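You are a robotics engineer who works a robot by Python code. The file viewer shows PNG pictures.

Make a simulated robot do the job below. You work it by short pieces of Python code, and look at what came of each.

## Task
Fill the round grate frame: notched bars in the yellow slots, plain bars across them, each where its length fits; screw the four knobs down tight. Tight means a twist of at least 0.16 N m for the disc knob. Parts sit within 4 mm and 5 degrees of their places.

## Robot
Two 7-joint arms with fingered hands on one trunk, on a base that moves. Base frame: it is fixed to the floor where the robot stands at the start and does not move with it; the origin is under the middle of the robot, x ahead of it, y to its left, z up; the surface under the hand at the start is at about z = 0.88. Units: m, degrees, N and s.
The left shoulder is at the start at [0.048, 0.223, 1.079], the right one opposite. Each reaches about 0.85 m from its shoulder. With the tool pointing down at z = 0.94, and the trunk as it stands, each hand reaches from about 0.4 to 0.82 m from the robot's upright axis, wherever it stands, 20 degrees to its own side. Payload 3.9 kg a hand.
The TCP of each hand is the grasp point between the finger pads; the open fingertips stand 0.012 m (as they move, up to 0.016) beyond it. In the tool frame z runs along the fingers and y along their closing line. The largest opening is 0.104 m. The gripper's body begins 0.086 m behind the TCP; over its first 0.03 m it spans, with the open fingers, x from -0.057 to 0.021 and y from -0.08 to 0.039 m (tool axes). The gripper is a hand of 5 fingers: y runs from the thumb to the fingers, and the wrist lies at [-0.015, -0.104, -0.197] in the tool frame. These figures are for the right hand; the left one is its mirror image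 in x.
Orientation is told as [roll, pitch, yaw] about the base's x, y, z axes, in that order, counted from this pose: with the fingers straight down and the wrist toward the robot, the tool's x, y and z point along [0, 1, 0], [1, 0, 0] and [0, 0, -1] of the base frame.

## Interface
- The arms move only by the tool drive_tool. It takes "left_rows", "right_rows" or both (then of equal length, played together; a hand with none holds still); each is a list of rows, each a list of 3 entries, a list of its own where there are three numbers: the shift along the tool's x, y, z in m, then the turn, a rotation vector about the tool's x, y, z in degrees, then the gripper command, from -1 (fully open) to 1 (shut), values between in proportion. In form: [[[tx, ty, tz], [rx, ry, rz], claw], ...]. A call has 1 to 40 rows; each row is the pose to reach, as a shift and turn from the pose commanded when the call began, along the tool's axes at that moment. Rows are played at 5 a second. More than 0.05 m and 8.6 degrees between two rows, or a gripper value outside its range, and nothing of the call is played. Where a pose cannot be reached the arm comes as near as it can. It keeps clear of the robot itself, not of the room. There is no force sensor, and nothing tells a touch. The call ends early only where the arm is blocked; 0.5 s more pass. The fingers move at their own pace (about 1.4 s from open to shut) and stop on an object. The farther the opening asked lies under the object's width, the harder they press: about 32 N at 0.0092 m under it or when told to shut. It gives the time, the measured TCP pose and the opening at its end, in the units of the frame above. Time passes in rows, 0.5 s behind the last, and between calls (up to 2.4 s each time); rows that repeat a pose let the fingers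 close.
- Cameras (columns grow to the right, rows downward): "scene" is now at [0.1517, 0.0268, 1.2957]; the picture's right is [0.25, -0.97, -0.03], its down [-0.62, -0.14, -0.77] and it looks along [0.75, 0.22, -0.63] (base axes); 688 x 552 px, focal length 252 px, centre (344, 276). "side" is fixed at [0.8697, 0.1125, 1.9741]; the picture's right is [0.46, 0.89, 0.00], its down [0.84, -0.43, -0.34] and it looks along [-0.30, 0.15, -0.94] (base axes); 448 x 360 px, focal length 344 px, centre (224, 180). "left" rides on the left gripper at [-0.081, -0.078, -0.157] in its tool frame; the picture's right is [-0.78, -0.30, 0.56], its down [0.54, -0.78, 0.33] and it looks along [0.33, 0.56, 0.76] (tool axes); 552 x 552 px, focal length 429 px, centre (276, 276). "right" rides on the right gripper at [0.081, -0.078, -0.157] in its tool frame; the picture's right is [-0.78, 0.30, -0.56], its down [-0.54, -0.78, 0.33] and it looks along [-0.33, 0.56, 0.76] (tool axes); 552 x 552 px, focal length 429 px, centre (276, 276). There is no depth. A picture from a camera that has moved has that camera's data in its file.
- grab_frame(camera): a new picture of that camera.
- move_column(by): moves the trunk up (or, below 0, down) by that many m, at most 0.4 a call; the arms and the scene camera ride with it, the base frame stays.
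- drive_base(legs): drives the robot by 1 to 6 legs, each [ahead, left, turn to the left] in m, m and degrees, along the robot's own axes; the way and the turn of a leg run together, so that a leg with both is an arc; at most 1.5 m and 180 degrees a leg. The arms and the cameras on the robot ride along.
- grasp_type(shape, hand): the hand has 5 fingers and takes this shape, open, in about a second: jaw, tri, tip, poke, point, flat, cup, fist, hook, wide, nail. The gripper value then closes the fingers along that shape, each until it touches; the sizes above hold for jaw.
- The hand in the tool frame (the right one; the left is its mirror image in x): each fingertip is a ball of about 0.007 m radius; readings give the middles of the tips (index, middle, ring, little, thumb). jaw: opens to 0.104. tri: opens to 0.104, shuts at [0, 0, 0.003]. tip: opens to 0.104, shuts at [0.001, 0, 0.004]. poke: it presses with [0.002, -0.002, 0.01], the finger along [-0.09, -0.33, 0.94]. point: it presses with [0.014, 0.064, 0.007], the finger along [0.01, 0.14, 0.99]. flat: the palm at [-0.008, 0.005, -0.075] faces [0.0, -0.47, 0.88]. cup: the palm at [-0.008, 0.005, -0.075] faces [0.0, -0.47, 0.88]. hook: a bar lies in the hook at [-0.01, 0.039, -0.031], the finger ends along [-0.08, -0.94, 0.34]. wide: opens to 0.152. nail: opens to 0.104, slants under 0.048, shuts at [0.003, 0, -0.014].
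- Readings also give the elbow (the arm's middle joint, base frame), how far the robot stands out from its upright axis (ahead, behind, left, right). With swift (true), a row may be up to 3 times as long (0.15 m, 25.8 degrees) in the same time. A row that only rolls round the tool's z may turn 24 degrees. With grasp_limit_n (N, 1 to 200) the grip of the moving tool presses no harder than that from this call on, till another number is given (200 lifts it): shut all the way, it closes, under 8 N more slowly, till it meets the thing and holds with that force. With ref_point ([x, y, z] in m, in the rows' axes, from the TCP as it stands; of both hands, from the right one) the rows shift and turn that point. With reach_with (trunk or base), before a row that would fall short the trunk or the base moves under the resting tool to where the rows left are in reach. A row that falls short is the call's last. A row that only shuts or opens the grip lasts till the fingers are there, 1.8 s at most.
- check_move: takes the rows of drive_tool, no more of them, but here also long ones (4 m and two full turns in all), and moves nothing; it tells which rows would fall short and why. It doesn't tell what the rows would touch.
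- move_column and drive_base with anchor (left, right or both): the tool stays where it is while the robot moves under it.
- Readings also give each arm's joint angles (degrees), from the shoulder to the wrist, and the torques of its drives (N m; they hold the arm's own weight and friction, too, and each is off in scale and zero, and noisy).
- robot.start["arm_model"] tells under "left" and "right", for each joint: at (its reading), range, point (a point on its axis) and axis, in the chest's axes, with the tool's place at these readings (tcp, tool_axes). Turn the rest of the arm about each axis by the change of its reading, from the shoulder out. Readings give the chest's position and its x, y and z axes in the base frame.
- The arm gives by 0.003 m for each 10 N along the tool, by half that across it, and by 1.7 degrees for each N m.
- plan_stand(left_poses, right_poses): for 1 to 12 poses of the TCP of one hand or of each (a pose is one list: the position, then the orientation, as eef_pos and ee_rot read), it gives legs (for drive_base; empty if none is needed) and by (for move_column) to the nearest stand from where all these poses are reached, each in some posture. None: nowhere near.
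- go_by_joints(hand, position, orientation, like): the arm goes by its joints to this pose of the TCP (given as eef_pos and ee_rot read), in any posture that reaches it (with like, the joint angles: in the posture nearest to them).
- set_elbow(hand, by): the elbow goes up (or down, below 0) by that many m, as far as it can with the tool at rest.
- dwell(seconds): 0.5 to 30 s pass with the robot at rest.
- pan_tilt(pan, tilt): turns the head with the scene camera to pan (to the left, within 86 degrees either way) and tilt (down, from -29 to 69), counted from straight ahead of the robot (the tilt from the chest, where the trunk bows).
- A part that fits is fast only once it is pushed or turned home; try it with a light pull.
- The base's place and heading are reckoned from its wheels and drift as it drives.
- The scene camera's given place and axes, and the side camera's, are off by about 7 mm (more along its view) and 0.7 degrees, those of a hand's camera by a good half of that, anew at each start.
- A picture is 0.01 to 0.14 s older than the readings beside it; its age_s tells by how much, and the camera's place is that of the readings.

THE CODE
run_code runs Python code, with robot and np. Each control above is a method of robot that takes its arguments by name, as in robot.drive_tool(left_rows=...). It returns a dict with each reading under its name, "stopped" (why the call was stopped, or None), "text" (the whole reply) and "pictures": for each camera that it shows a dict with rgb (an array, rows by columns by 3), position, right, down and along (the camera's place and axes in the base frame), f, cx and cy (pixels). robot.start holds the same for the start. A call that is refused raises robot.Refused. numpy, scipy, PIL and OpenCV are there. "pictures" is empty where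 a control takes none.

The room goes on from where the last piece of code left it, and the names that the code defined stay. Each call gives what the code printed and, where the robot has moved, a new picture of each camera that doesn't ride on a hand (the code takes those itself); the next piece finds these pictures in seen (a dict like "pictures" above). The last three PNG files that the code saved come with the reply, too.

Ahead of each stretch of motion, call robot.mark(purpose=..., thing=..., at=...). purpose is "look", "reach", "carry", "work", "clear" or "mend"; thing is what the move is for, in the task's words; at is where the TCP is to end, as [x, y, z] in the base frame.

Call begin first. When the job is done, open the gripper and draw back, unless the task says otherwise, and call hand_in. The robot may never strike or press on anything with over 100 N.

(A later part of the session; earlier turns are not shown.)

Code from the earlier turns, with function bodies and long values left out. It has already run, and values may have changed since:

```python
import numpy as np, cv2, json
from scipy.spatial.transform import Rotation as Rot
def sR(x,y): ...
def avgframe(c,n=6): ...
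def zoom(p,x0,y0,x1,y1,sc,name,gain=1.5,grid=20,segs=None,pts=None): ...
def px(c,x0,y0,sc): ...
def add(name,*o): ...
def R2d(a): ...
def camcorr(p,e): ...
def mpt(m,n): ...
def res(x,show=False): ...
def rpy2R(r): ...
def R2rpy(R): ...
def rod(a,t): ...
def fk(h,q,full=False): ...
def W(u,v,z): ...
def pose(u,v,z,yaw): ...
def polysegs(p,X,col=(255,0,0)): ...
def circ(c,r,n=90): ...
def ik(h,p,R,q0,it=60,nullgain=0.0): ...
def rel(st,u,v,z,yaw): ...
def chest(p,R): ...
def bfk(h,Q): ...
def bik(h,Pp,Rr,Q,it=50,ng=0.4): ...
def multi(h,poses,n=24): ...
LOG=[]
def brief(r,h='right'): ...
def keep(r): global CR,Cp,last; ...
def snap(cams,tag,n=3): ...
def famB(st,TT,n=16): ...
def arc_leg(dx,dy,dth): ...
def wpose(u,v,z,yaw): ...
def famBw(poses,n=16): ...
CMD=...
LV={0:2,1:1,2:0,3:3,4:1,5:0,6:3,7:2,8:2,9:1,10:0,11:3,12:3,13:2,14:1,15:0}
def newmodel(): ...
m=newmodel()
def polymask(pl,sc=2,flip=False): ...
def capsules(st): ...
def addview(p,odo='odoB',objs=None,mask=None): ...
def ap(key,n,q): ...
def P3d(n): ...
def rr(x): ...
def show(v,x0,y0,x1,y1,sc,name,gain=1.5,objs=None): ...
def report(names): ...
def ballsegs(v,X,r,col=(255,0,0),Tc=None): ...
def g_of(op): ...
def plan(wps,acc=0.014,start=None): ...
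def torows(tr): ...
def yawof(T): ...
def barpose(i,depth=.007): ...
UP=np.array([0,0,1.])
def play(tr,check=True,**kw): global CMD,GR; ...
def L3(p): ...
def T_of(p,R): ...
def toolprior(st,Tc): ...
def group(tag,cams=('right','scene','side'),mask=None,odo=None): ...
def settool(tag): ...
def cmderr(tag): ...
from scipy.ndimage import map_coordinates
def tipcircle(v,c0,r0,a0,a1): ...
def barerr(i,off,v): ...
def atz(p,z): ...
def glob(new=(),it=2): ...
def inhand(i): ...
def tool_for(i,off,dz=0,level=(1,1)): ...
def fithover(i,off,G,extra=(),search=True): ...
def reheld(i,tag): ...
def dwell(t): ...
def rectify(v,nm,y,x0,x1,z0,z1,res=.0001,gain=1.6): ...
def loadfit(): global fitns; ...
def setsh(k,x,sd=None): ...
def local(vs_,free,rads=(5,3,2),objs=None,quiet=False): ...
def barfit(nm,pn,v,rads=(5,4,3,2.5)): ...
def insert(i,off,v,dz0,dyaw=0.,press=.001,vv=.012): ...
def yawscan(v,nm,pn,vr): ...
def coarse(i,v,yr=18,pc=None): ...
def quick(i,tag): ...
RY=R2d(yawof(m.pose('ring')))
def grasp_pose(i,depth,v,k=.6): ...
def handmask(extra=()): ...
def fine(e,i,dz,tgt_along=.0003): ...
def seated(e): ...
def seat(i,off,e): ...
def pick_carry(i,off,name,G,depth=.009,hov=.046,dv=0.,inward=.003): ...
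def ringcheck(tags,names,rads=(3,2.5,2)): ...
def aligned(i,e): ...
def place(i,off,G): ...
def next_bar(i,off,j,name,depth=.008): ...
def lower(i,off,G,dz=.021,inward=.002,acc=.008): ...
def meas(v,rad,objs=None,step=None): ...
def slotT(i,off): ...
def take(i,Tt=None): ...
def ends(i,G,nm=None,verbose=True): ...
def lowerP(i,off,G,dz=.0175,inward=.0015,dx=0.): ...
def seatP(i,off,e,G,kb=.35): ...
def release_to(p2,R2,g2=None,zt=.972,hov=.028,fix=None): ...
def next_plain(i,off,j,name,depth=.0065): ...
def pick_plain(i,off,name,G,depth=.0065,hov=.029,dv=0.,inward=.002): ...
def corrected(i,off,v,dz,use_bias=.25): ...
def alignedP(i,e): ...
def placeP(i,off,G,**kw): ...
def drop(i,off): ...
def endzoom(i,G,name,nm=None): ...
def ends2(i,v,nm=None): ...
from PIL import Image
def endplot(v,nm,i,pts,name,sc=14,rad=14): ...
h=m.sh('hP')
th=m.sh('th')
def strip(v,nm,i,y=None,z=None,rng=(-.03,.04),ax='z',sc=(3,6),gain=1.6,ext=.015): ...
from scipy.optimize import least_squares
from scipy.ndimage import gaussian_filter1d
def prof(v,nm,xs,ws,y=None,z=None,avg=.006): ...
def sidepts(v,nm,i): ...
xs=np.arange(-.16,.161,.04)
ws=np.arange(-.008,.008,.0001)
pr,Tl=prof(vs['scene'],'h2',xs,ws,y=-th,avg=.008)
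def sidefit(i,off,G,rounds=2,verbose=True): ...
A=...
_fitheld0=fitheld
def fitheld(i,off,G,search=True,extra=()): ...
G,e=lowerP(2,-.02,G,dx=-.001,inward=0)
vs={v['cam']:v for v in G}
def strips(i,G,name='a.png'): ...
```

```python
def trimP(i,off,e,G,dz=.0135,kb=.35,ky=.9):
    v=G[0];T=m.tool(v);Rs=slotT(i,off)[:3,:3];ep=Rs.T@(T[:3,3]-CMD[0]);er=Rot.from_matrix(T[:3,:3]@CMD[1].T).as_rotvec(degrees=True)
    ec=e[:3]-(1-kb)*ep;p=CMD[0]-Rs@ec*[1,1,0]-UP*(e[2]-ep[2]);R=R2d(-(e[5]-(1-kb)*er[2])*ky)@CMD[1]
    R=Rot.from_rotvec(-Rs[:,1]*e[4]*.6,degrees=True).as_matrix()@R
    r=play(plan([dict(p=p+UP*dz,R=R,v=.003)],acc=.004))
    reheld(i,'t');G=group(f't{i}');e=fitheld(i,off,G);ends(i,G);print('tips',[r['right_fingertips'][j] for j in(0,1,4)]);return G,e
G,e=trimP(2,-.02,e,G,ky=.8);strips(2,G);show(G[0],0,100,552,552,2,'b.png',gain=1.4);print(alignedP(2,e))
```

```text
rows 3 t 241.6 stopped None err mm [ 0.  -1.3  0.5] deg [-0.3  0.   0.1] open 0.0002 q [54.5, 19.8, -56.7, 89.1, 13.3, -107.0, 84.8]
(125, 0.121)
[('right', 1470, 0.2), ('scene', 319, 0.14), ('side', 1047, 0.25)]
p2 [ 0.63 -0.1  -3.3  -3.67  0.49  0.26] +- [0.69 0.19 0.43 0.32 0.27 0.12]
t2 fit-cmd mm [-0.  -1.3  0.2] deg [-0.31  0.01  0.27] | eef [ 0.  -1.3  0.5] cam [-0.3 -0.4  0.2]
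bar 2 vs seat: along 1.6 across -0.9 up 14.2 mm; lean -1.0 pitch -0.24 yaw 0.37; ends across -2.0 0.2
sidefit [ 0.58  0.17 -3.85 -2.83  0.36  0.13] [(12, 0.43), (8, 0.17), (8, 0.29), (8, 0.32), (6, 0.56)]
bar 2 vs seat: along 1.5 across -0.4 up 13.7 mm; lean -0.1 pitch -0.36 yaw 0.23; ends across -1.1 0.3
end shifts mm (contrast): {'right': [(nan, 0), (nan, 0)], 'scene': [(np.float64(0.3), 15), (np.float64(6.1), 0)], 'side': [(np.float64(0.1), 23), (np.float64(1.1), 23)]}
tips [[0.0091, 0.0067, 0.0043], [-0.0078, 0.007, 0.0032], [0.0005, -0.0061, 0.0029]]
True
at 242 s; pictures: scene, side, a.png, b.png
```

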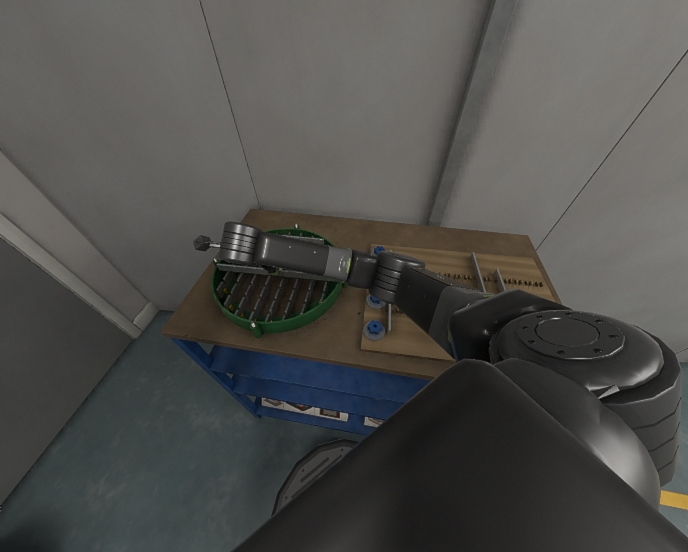

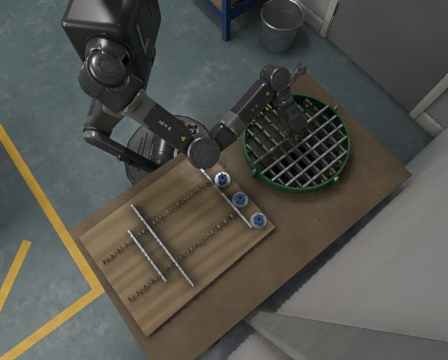

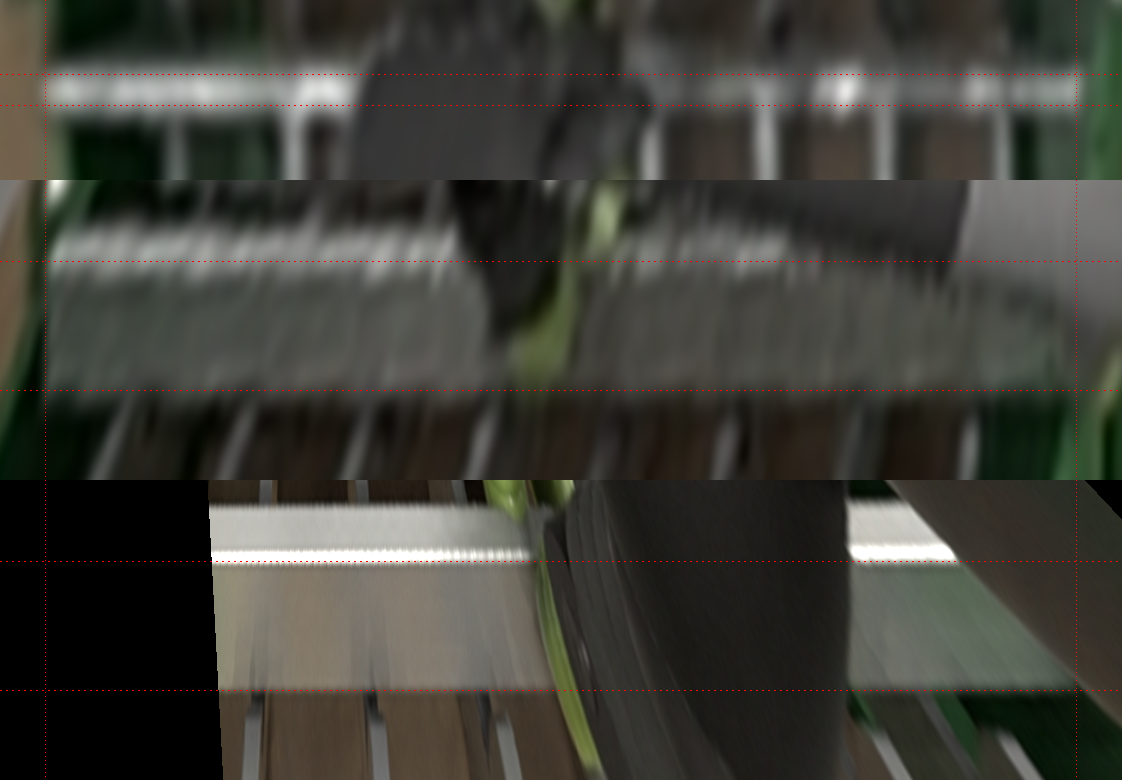

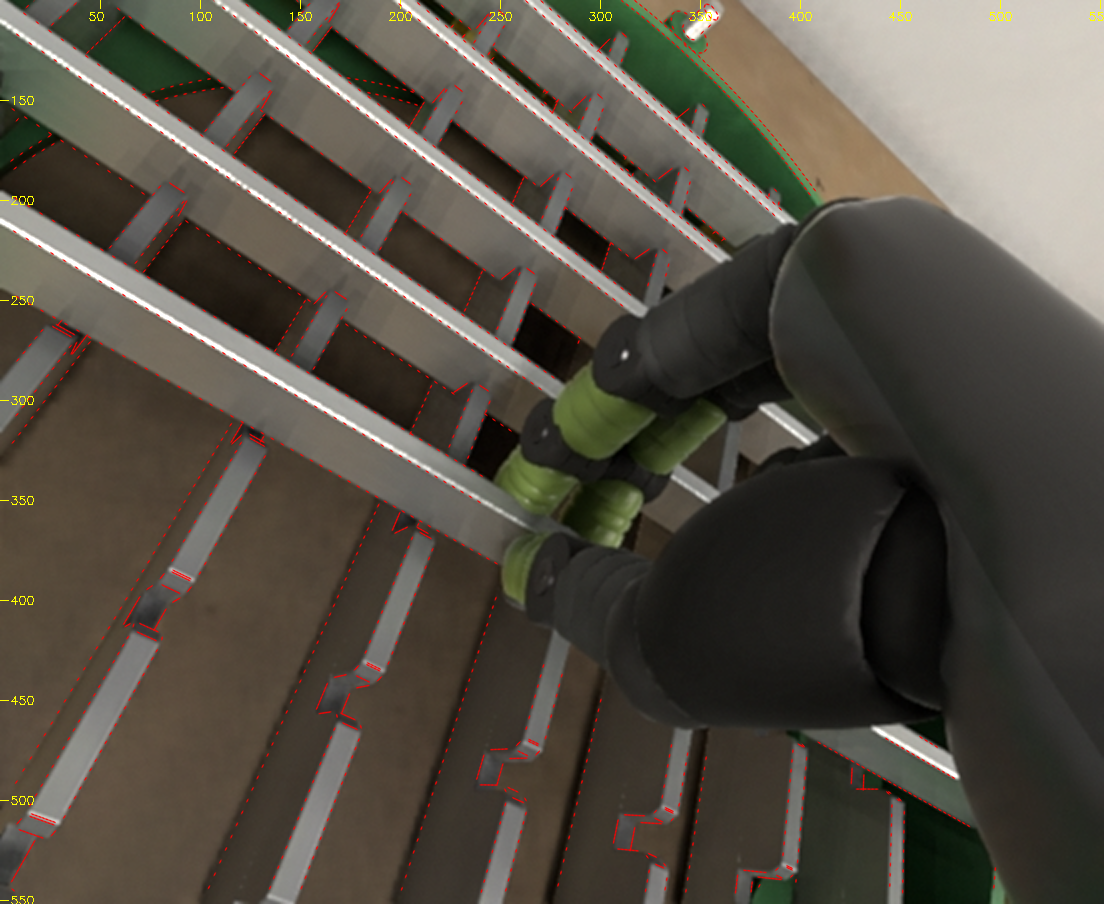

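```python
def seat2(i,off,e,G,kb=.35):
    v=G[0];T=m.tool(v);Rs=slotT(i,off)[:3,:3];ep=Rs.T@(T[:3,3]-CMD[0])
    ec=e[:3]-(1-kb)*ep;p=CMD[0]-Rs@ec*[1,1,0]-UP*(e[2]-ep[2])
    r=play(plan([dict(p=p-UP*.0003,v=.006)],acc=.006))
    reheld(i,'s');G=group(f's{i}');e=fitheld(i,off,G,search=False);ends(i,G);print(r['right_joint torques']);return G,e
G,e=seat2(2,-.02,e,G);show(G[0],0,150,552,552,2,'a.png',gain=1.4)
assert seated(e)
G=next_plain(2,-.02,9,'plain bar, second longest',depth=.007);show(G[0],0,100,552,552,2,'b.png',gain=1.4)
```

```text
rows 3 t 242.5 stopped None err mm [ 0.7 -0.9 -0.8] deg [-0.3  0.   0.1] open 0.0002 q [53.5, 19.4, -57.1, 87.9, 12.5, -105.4, 85.2]
(112, 0.093)
[('right', 1369, 0.21), ('scene', 314, 0.12), ('side', 1044, 0.25)]
p2 [ 0.57 -0.23 -3.29 -4.48  0.83 -0.02] +- [0.7  0.22 0.43 0.7  0.28 0.13]
s2 fit-cmd mm [-0.3 -0.5  0.9] deg [-0.28  0.01  0.28] | eef [ 0.7 -0.9 -0.8] cam [0.3 1.4 1.8]
bar 2 vs seat: along -0.1 across -1.2 up 1.2 mm; lean -1.8 pitch 0.14 yaw 0.12; ends across -1.5 -0.8
end shifts mm (contrast): {'right': [(nan, 0), (nan, 0)], 'scene': [(np.float64(0.8), 14), (np.float64(0.0), 0)], 'side': [(np.float64(1.6), 34), (np.float64(1.2), 29)]}
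[15.93, 0.62, 8.11, 2.45, -1.01, -0.01, 0.02]
rows 22 t 249.4 stopped None err mm [ 0.4 -1.   0.4] deg [-0.   0.1 -0. ] open 0.0128 q [68.0, 116.4, -98.3, 93.0, 142.3, -58.1, -96.2]
[('right', 930, 0.24), ('scene', 1188, 0.16), ('side', 1110, 0.26)]
h9 fit-cmd mm [ 0.7 -0.1  2.3] deg [-0.19  0.12 -0.02] | eef [ 0.4 -1.   0.4] cam [0.9 0.3 0.6]
at 249 s; pictures: scene, side, a.png, b.png
```

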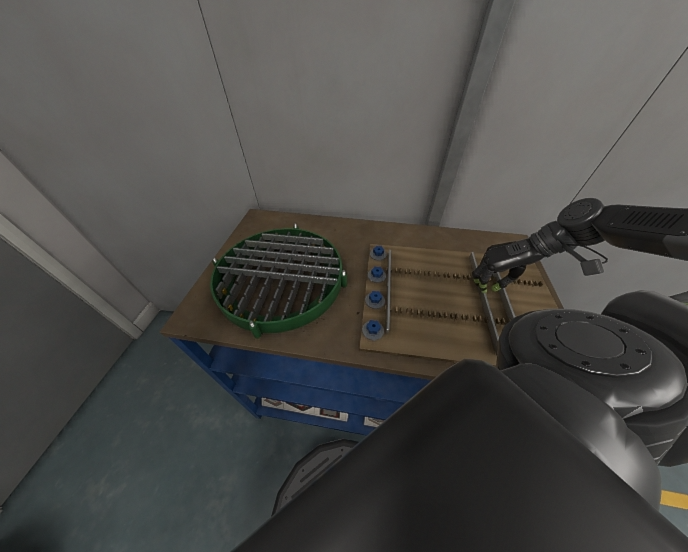

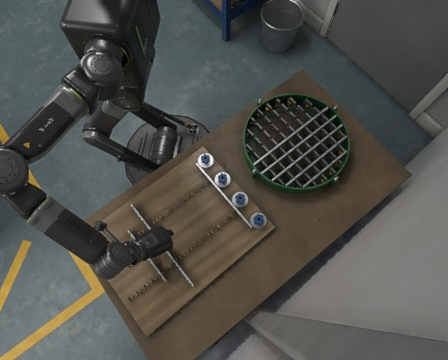

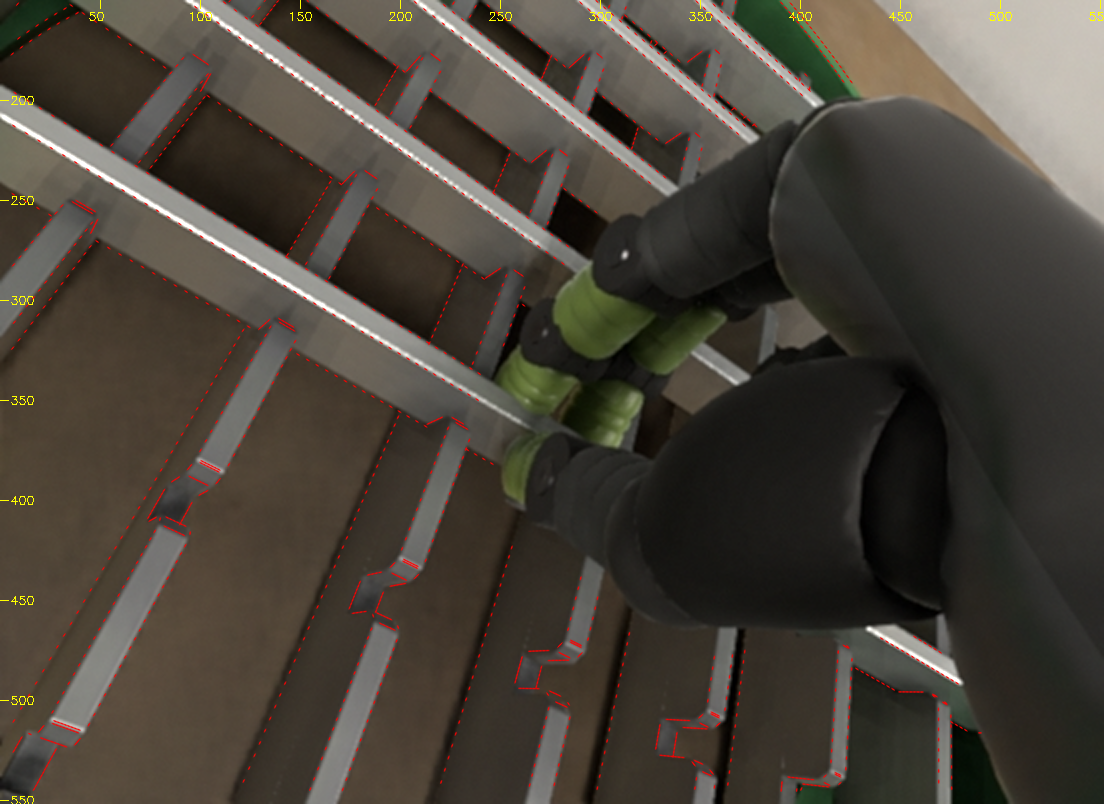

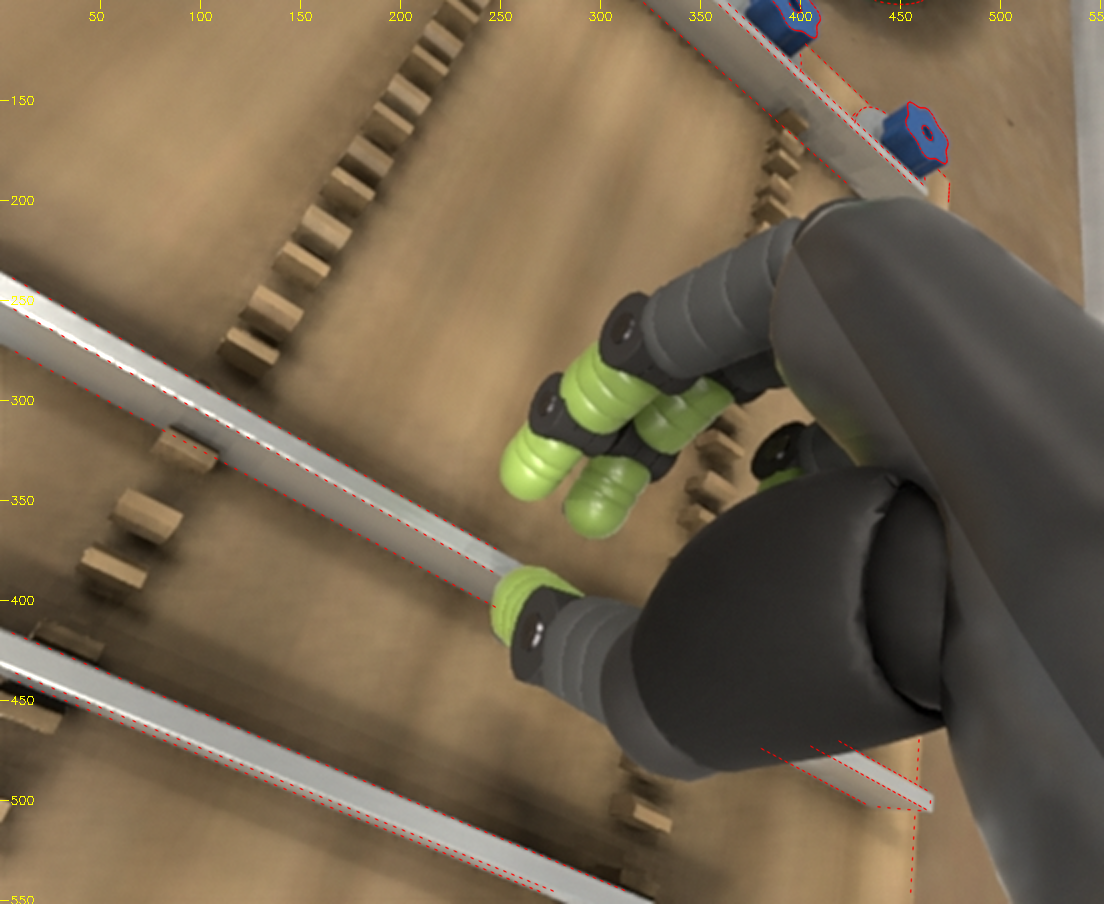

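```python
Rprev=LOG[-2] if False else None
pS,RS=tool_for(2,-.02,0) if 'p2' in m.val else (None,None)
for off in(-.06,-.10,-.14):
    p=pS+RY@[off+.02,0,0] if np.ndim(RY)==2 else None
    tr=plan([dict(p=atz(CMD[0],.985),v=.03,b=.04),dict(p=atz(p,.985),R=RS,b=.04),dict(p=p+UP*.029,v=.012),dict(p=p)],acc=.007)
    print(off,len(tr),robot.check_move(right_rows=torows(tr))['text'][:400])
print(last['right_elbow'])
```

```text
-0.06 24 every row is in reach
right fingertips at the last pose, as now bent (base frame): [[0.469, 0.55, 0.921], [0.471, 0.532, 0.921], [0.45, 0.513, 0.979], [0.449, 0.502, 0.986], [0.443, 0.536, 0.92]]
-0.1 25 every row is in reach
right fingertips at the last pose, as now bent (base frame): [[0.43, 0.543, 0.921], [0.432, 0.525, 0.921], [0.411, 0.506, 0.979], [0.41, 0.495, 0.986], [0.404, 0.529, 0.92]]
-0.14 25 every row is in reach
right fingertips at the last pose, as now bent (base frame): [[0.39, 0.536, 0.921], [0.393, 0.518, 0.921], [0.371, 0.498, 0.979], [0.371, 0.487, 0.986], [0.365, 0.522, 0.92]]
[0.4005, -0.2053, 1.282]
at 249 s; pictures: scene, side
```

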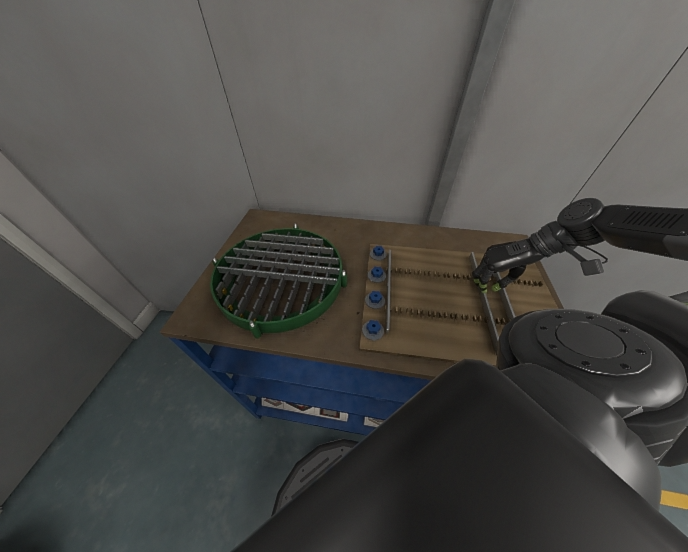

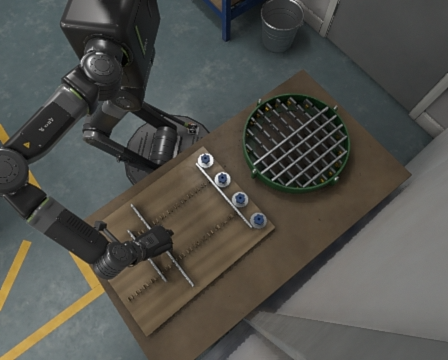

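```python
G=pick_plain(9,-.06,'plain bar, second longest',G,depth=.007,inward=.002); e=fitheld(9,-.06,G,extra=['r2']); ends(9,G); strips(9,G); show(G[0],0,100,552,552,2,'b.png',gain=1.4);print(last['right_elbow'])
```

```text
rows 4 t 251.7 stopped None err mm [-1.6  0.5  1.2] deg [-0.   0.2 -0. ] open 0.0005 q [69.4, 114.2, -103.7, 91.6, 143.9, -55.0, -99.7]
tips [[0.0072, 0.0054, 0.0037], [-0.0094, 0.0057, 0.0035], [0.0002, -0.0069, 0.0017]]
[('right', 501, 0.19)]
g9 fit-cmd mm [-0.6  1.4  1.3] deg [-0.08  0.12 -0.06] | eef [-1.6  0.5  1.2] cam [0.6 1.8 2.5]
rows 23 t 257.9 stopped None err mm [ 0.1 -0.9 -0.9] deg [ 0.1  0.1 -0.1] open 0.0 q [57.2, 20.0, -62.8, 96.1, 15.6, -112.7, 92.4]
tips [[0.0088, 0.0058, 0.0038], [-0.008, 0.0063, 0.0028], [0.0002, -0.0069, 0.0017]]
(117, 0.102)
[('right', 1593, 0.22), ('scene', 252, 0.13), ('side', 1032, 0.26)]
p9 [ 0.61 -0.97 -3.97 -7.35  0.48  1.99] +- [0.7  0.19 0.44 0.35 0.3  0.13]
r2 [-20.13  -0.01  23.8    0.32   0.02 -90.  ] +- [0.28 0.99 0.29 0.55 0.12 0.09]
c9 fit-cmd mm [-0.7 -1.5  1. ] deg [ 0.06  0.13 -0.07] | eef [ 0.1 -0.9 -0.9] cam [-1.7 -1.3  1.4]
bar 9 vs seat: along 1.2 across 0.2 up 30.0 mm; lean -2.5 pitch 0.69 yaw 1.98; ends across -5.4 5.8
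sidefit [ 0.6  -0.72 -4.45 -6.61  0.34  1.9 ] [(4, 0.37), (8, 0.14), (8, 0.26), (8, 0.3), (6, 0.56)]
bar 9 vs seat: along 1.2 across 0.7 up 29.5 mm; lean -1.7 pitch 0.56 yaw 1.87; ends across -4.6 6.0
end shifts mm (contrast): {'right': [(nan, 0), (nan, 0)], 'scene': [(np.float64(-2.4), 1), (np.float64(1.8), 25)], 'side': [(np.float64(1.3), 20), (np.float64(4.3), 17)]}
[0.4665, 0.2296, 1.0718]
at 258 s; pictures: scene, side, a.png, b.png
```

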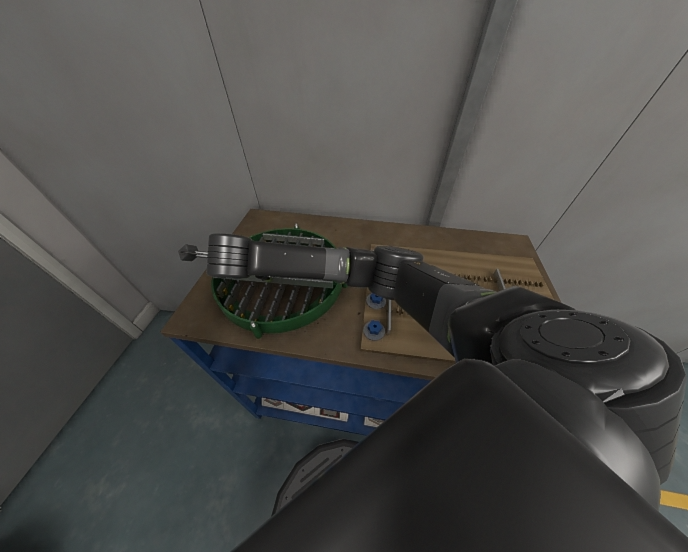

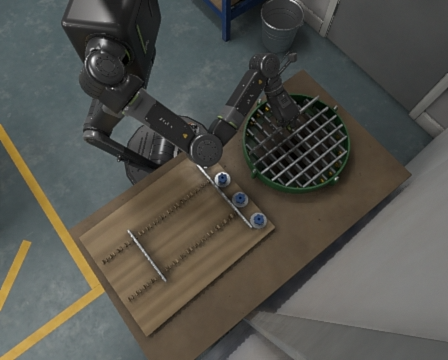

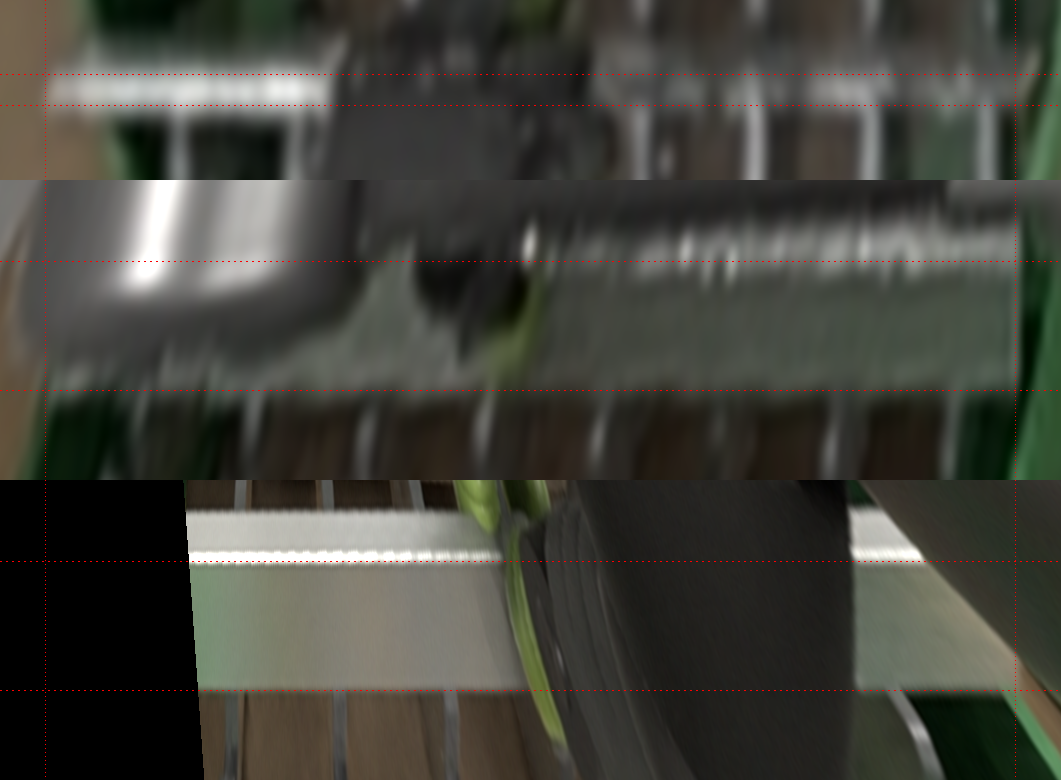

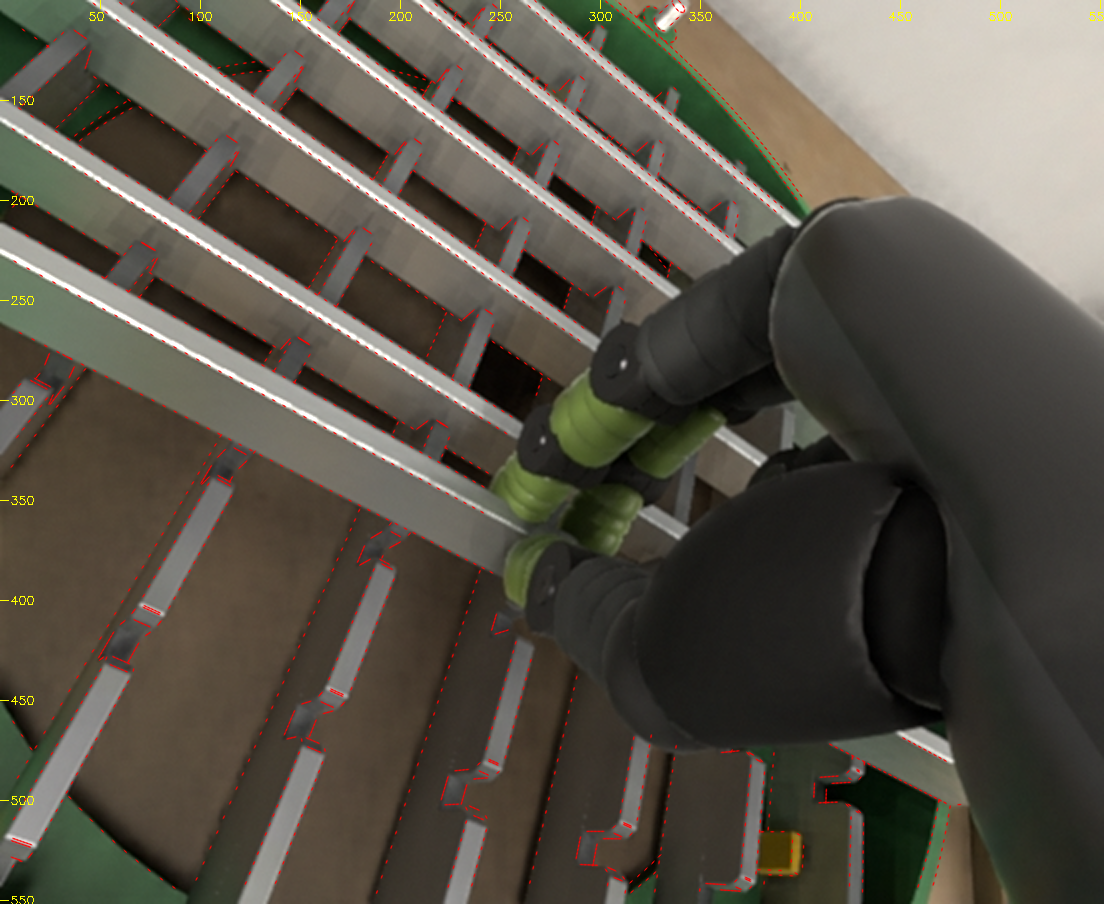

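```python
G=placeP(9,-.06,G,dx=-.0015,inward=.0015);print(last['right_elbow'])
```

```text
rows 5 t 259.3 stopped None err mm [-2.2 -0.9  0.8] deg [ 0.2 -0.   0.1] open 0.0 q [56.5, 18.4, -64.4, 94.4, 12.9, -113.3, 94.3]
(113, 0.085)
[('right', 1623, 0.24), ('scene', 259, 0.13), ('side', 1049, 0.27)]
p9 [ 0.73 -1.16 -4.03 -7.46  0.7   2.34] +- [0.65 0.19 0.42 0.35 0.22 0.1 ]
d9 fit-cmd mm [-1.1 -1.   1.1] deg [0.1  0.   0.04] | eef [-2.2 -0.9  0.8] cam [-1.1  0.3  1.5]
bar 9 vs seat: along -1.1 across -1.7 up 19.0 mm; lean -0.8 pitch 0.37 yaw 0.54; ends across -3.3 -0.2
sidefit [ 0.59 -0.77 -4.82 -6.82  0.63  2.29] [(5, 0.29), (8, 0.12), (8, 0.23), (8, 0.28), (6, 1.08)]
bar 9 vs seat: along -1.2 across -1.1 up 18.3 mm; lean -0.1 pitch 0.31 yaw 0.49; ends across -2.5 0.3
end shifts mm (contrast): {'right': [(nan, 0), (nan, 0)], 'scene': [(np.float64(5.7), 9), (np.float64(1.7), 18)], 'side': [(np.float64(0.0), 25), (np.float64(2.2), 31)]}
tips [[0.0088, 0.005, 0.0045], [-0.0094, 0.0061, 0.003], [0.0002, -0.0069, 0.0017]]
rows 4 t 260.4 stopped None err mm [ 0.3 -0.1  2. ] deg [ 0.1  0.1 -0. ] open 0.0 q [55.0, 18.5, -64.9, 93.1, 11.8, -111.6, 95.1]
(94, 0.096)
[('right', 1495, 0.28), ('scene', 302, 0.15), ('side', 1045, 0.27)]
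p9 [ 0.45 -1.55 -3.71 -9.57  1.13  2.48] +- [0.66 0.21 0.43 0.72 0.24 0.1 ]
s9 fit-cmd mm [ 0.3 -0.7  1.6] deg [ 0.03 -0.   -0.06] | eef [ 0.3 -0.1  2. ] cam [0.9 2.2 2.9]
bar 9 vs seat: along 0.1 across -1.1 up 2.3 mm; lean -2.9 pitch 0.71 yaw 0.23; ends across -1.7 -0.4
end shifts mm (contrast): {'right': [(nan, 0), (nan, 0)], 'scene': [(np.float64(-5.9), 2), (np.float64(4.1), 5)], 'side': [(np.float64(2.0), 29), (np.float64(1.2), 35)]}
[15.18, -0.87, 8.38, 2.38, -1.24, -0.12, 0.09]
[0.4553, 0.2307, 1.0588]
at 260 s; pictures: scene, side, a.png
```

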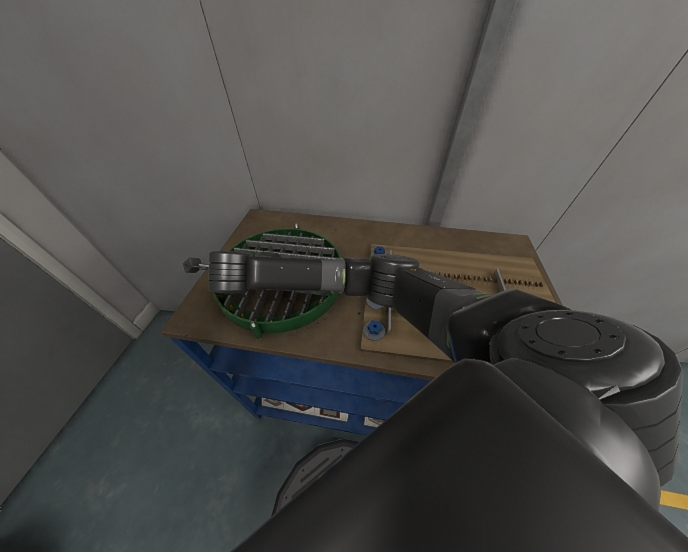

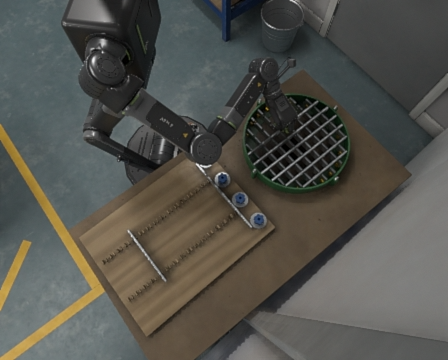

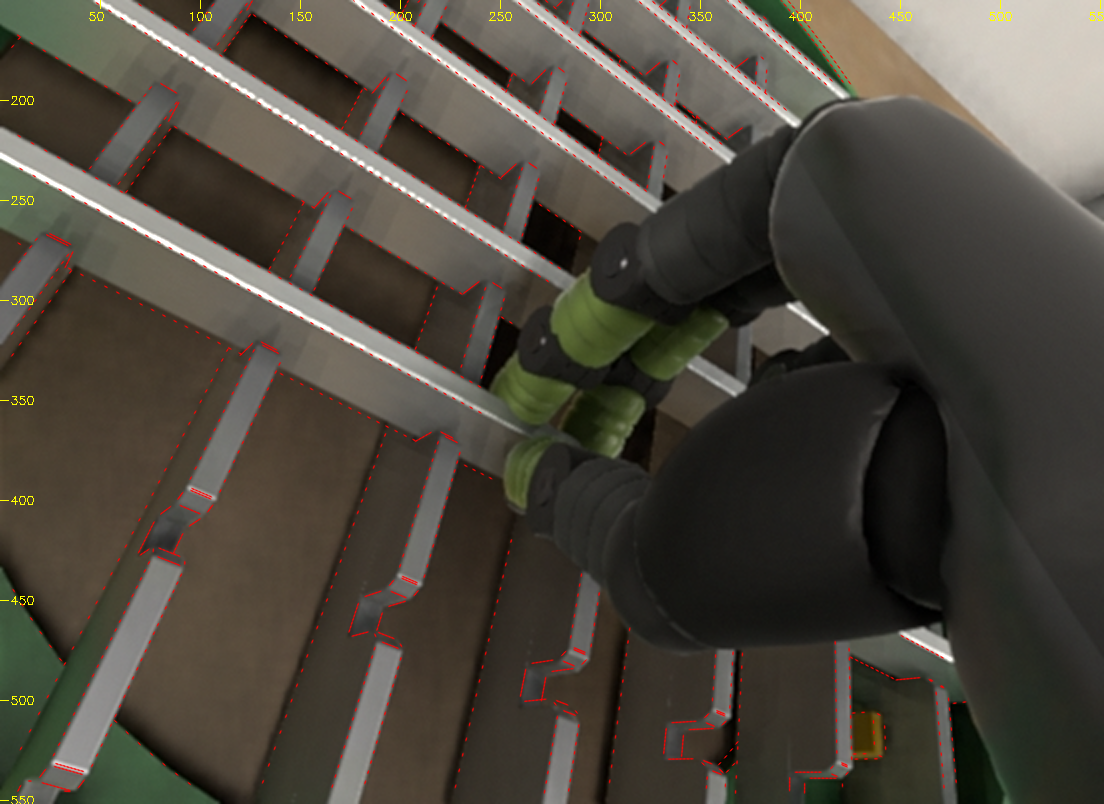

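```python
G=next_plain(9,-.06,0,'plain bar, second shortest',depth=.007);show(G[0],0,0,552,552,2,'b.png',gain=1.4)
local(G,['r9'],rads=(2.5,2));report(['r9','r2','b0']);print(last['right_elbow'])
```

```text
rows 20 t 266.1 stopped None err mm [ 0.7 -0.6  0.8] deg [-0.2 -0.1 -0.3] open 0.0138 q [47.6, 94.0, -67.8, 110.9, 111.9, -39.7, -45.1]
[('right', 1281, 0.22), ('scene', 1174, 0.16), ('side', 1057, 0.27)]
h0 fit-cmd mm [ 1.2 -0.   1.1] deg [-0.09 -0.02 -0.22] | eef [ 0.7 -0.6  0.8] cam [ 2.3 -0.3  0.8]
[('right', 1285, 0.22), ('scene', 1175, 0.16), ('side', 1055, 0.26)]
r9 [-59.65  -0.45  23.33  -0.01   0.06 -90.4 ] +- [0.35 0.81 0.3  0.88 0.13 0.08]
r2 [-20.13  -0.01  23.8    0.32   0.02 -90.  ] +- 
b0 [  0.56 206.42   0.     0.58   0.     0.06] +- 
[0.4933, -0.1199, 1.2441]
at 266 s; pictures: scene, side, b.png
```

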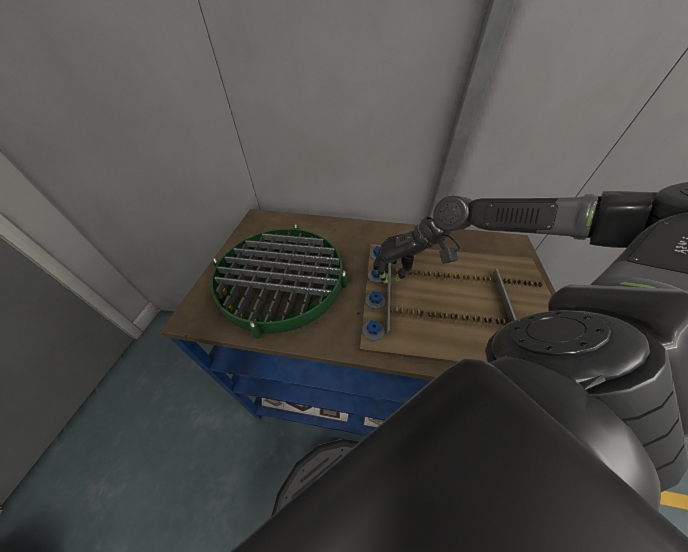

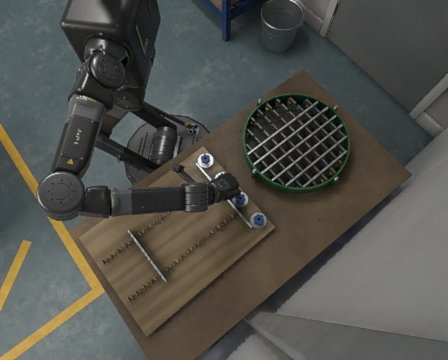

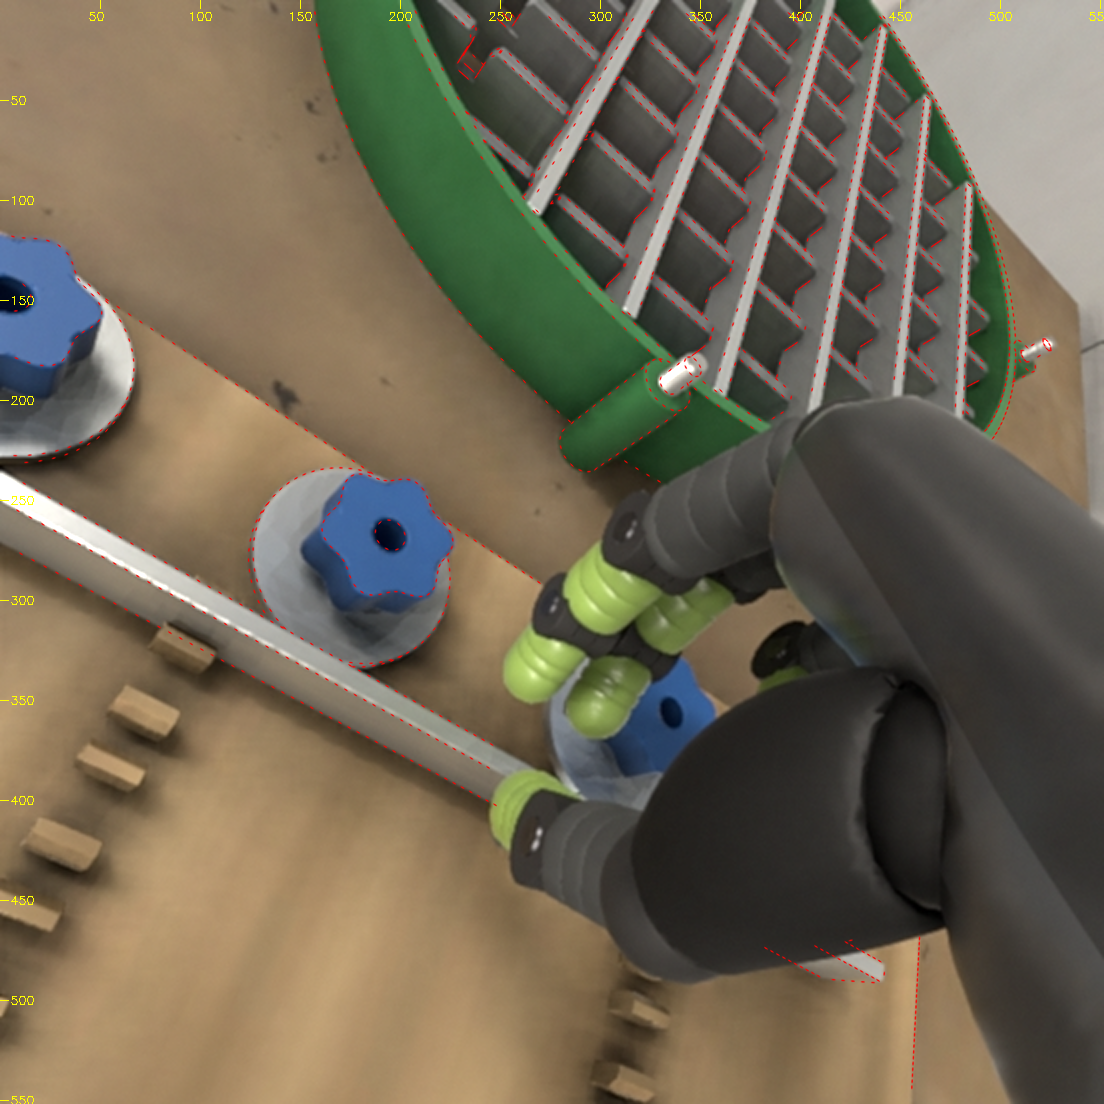

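```python
Gk=G
G=pick_plain(0,-.10,'plain bar, second shortest',G,depth=.007,inward=.002); e=fitheld(0,-.10,G,extra=['r9']); ends(0,G); strips(0,G); show(G[0],0,100,552,552,2,'b.png',gain=1.4);print(last['right_elbow'])
```

```text
rows 4 t 268.6 stopped None err mm [-0.2  0.2  0.4] deg [-0.1 -0.  -0.3] open 0.0001 q [45.2, 92.0, -69.9, 109.3, 111.6, -35.9, -47.2]
tips [[0.0097, 0.0053, 0.0042], [-0.0088, 0.0061, 0.0029], [0.0003, -0.0066, 0.0019]]
[('right', 1032, 0.24)]
g0 fit-cmd mm [-0.3  0.9  0.6] deg [-0.04  0.05 -0.2 ] | eef [-0.2  0.2  0.4] cam [0.1 0.5 1.9]
rows 22 t 274.2 stopped None err mm [-0.4 -1.  -0.7] deg [0.  0.1 0.2] open 0.0001 q [70.6, 21.4, -82.3, 100.0, 33.0, -111.6, 110.9]
tips [[0.0086, 0.0045, 0.0041], [-0.0084, 0.0064, 0.0031], [0.0001, -0.0082, 0.0019]]
(129, 0.124)
[('right', 1716, 0.25), ('scene', 226, 0.14), ('side', 1028, 0.26)]
p0 [ 0.27 -1.24 -4.17 -6.07 -1.41  0.88] +- [0.66 0.19 0.45 0.26 0.28 0.12]
r9 [-59.55  -0.16  23.78   0.29   0.11 -90.43] +- [0.25 0.98 0.29 0.4  0.13 0.1 ]
c0 fit-cmd mm [-0.1 -0.7  0.7] deg [-0.04  0.05  0.14] | eef [-0.4 -1.  -0.7] cam [0.4 0.4 0.6]
bar 0 vs seat: along 0.9 across 1.0 up 29.5 mm; lean -1.1 pitch -1.21 yaw 0.93; ends across -1.2 3.3
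sidefit [ 0.41 -1.33 -3.98 -5.79 -1.43  0.84] [(8, 0.52), (8, 0.15), (8, 0.26), (8, 0.3), (5, 0.88)]
bar 0 vs seat: along 1.0 across 1.0 up 29.6 mm; lean -0.8 pitch -1.22 yaw 0.88; ends across -1.2 3.1
end shifts mm (contrast): {'right': [(nan, 0), (np.float64(-0.5), 4)], 'scene': [(np.float64(1.9), 21), (np.float64(1.7), 18)], 'side': [(np.float64(-0.6), 26), (np.float64(-0.5), 40)]}
[0.4834, 0.2492, 1.1304]
at 274 s; pictures: scene, side, a.png, b.png
```

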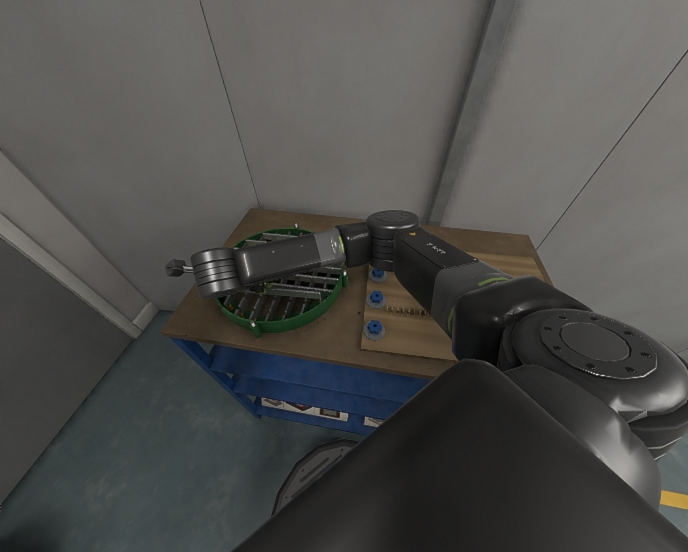

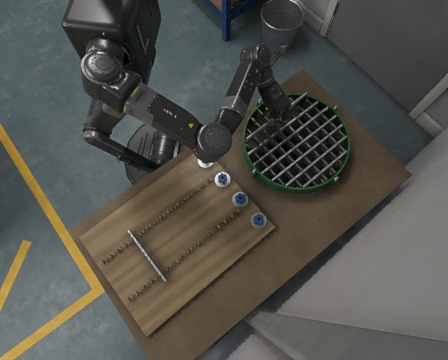

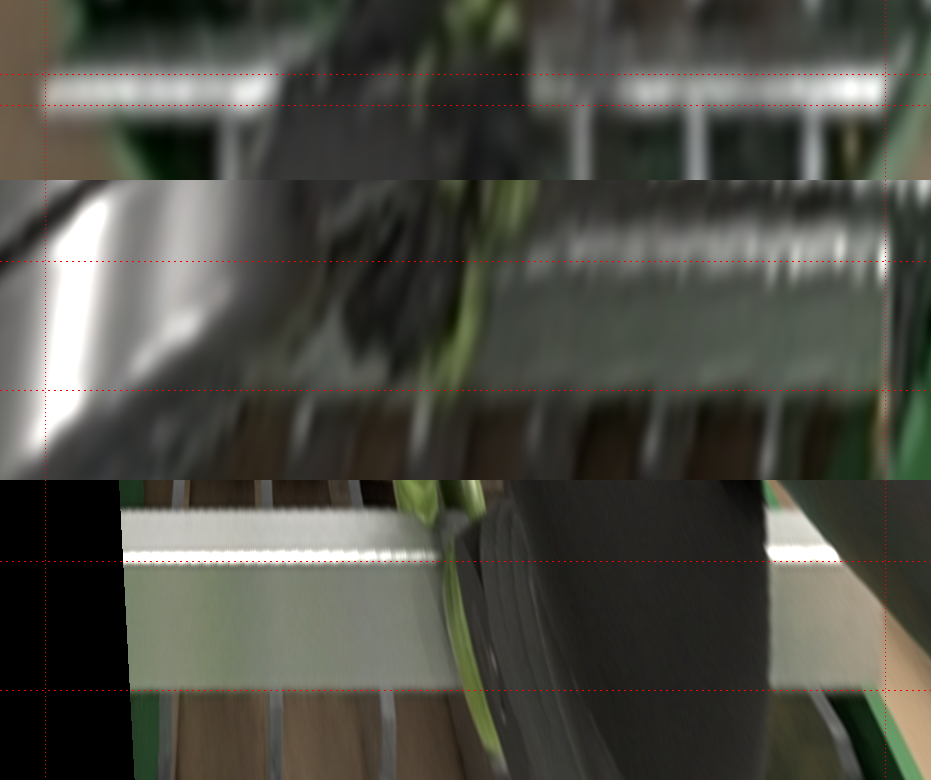

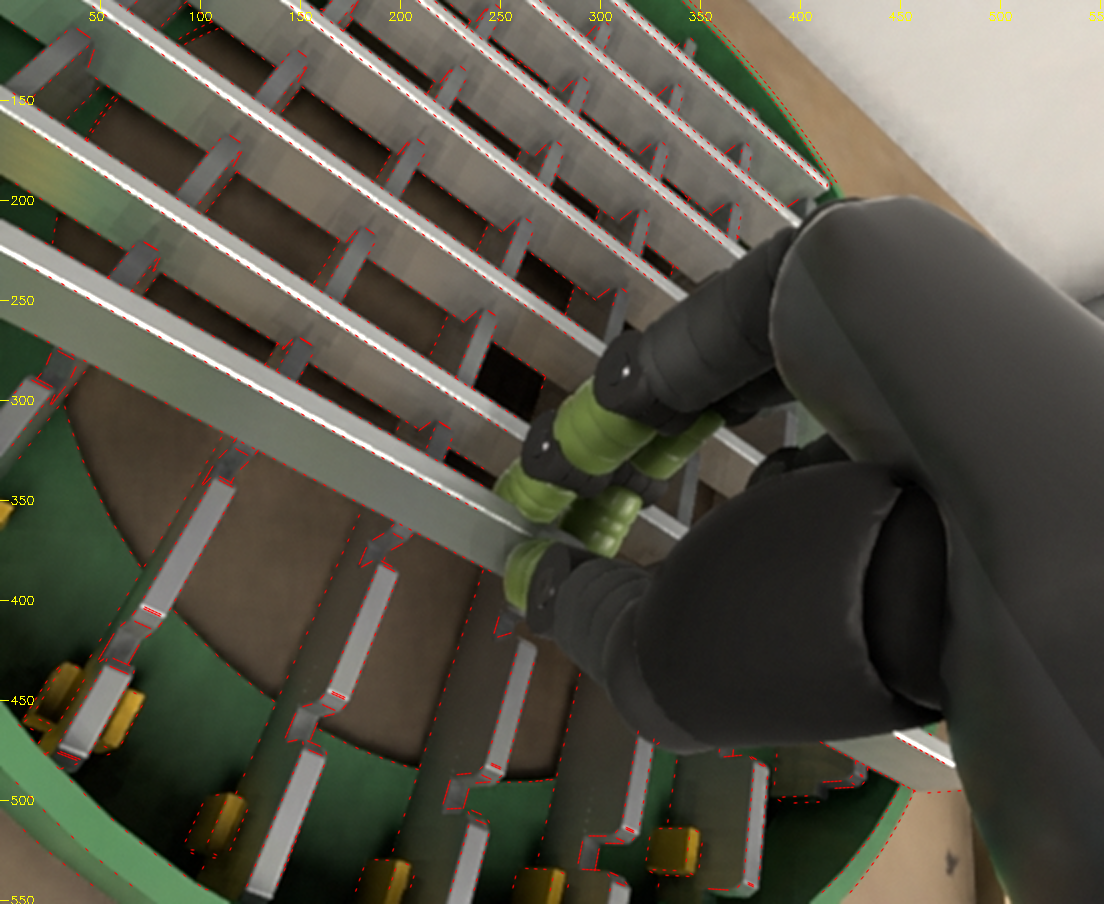

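```python
G=placeP(0,-.10,G,dx=-.0005,inward=.002);print(last['right_elbow'])
```

```text
rows 4 t 275.2 stopped None err mm [-1.7 -0.3 -0.2] deg [-0.2  0.2  0.2] open 0.0001 q [69.2, 21.0, -83.0, 99.8, 31.1, -111.1, 112.8]
(128, 0.106)
[('right', 1711, 0.26), ('scene', 212, 0.14), ('side', 1028, 0.26)]
p0 [ 0.31 -1.21 -4.31 -6.2  -1.35  0.88] +- [0.63 0.19 0.43 0.26 0.23 0.1 ]
d0 fit-cmd mm [-1.2 -0.6  0.6] deg [-0.27  0.21  0.18] | eef [-1.7 -0.3 -0.2] cam [-0.4  0.9  0.3]
bar 0 vs seat: along -0.3 across -1.2 up 17.8 mm; lean -0.6 pitch -0.14 yaw 0.17; ends across -1.6 -0.8
sidefit [ 0.42 -1.24 -4.2  -5.85 -1.33  0.87] [(6, 0.49), (8, 0.12), (8, 0.26), (8, 0.29), (4, 0.61)]
bar 0 vs seat: along -0.2 across -1.2 up 17.9 mm; lean -0.3 pitch -0.12 yaw 0.16; ends across -1.6 -0.8
end shifts mm (contrast): {'right': [(nan, 0), (np.float64(0.2), 7)], 'scene': [(np.float64(5.0), 15), (np.float64(0.6), 16)], 'side': [(np.float64(0.0), 24), (np.float64(2.6), 42)]}
tips [[0.0086, 0.0045, 0.0041], [-0.0084, 0.0064, 0.0031], [0.0001, -0.0082, 0.0019]]
rows 4 t 276.4 stopped None err mm [-1.2 -1.4 -0.1] deg [-0.3  0.2  0.2] open 0.0001 q [67.5, 21.1, -83.9, 98.9, 29.5, -109.5, 113.3]
(114, 0.087)
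[('right', 1680, 0.26), ('scene', 240, 0.14), ('side', 1023, 0.26)]
p0 [ 0.29 -1.26 -4.14 -6.08 -1.08  0.89] +- [0.65 0.19 0.43 0.36 0.24 0.1 ]
s0 fit-cmd mm [-0.9 -1.5  0.7] deg [-0.27  0.2   0.19] | eef [-1.2 -1.4 -0.1] cam [-0.6 -0.4  0.8]
bar 0 vs seat: along 1.0 across -0.8 up 0.5 mm; lean -0.5 pitch 0.13 yaw 0.18; ends across -1.3 -0.4
end shifts mm (contrast): {'right': [(nan, 0), (np.float64(-0.2), 5)], 'scene': [(np.float64(5.4), 25), (np.float64(-2.6), 2)], 'side': [(np.float64(0.6), 41), (np.float64(0.4), 56)]}
[15.6, -1.09, 9.59, 1.17, -1.06, -0.56, 0.04]
[0.4797, 0.2469, 1.11]
at 276 s; pictures: scene, side, a.png
```

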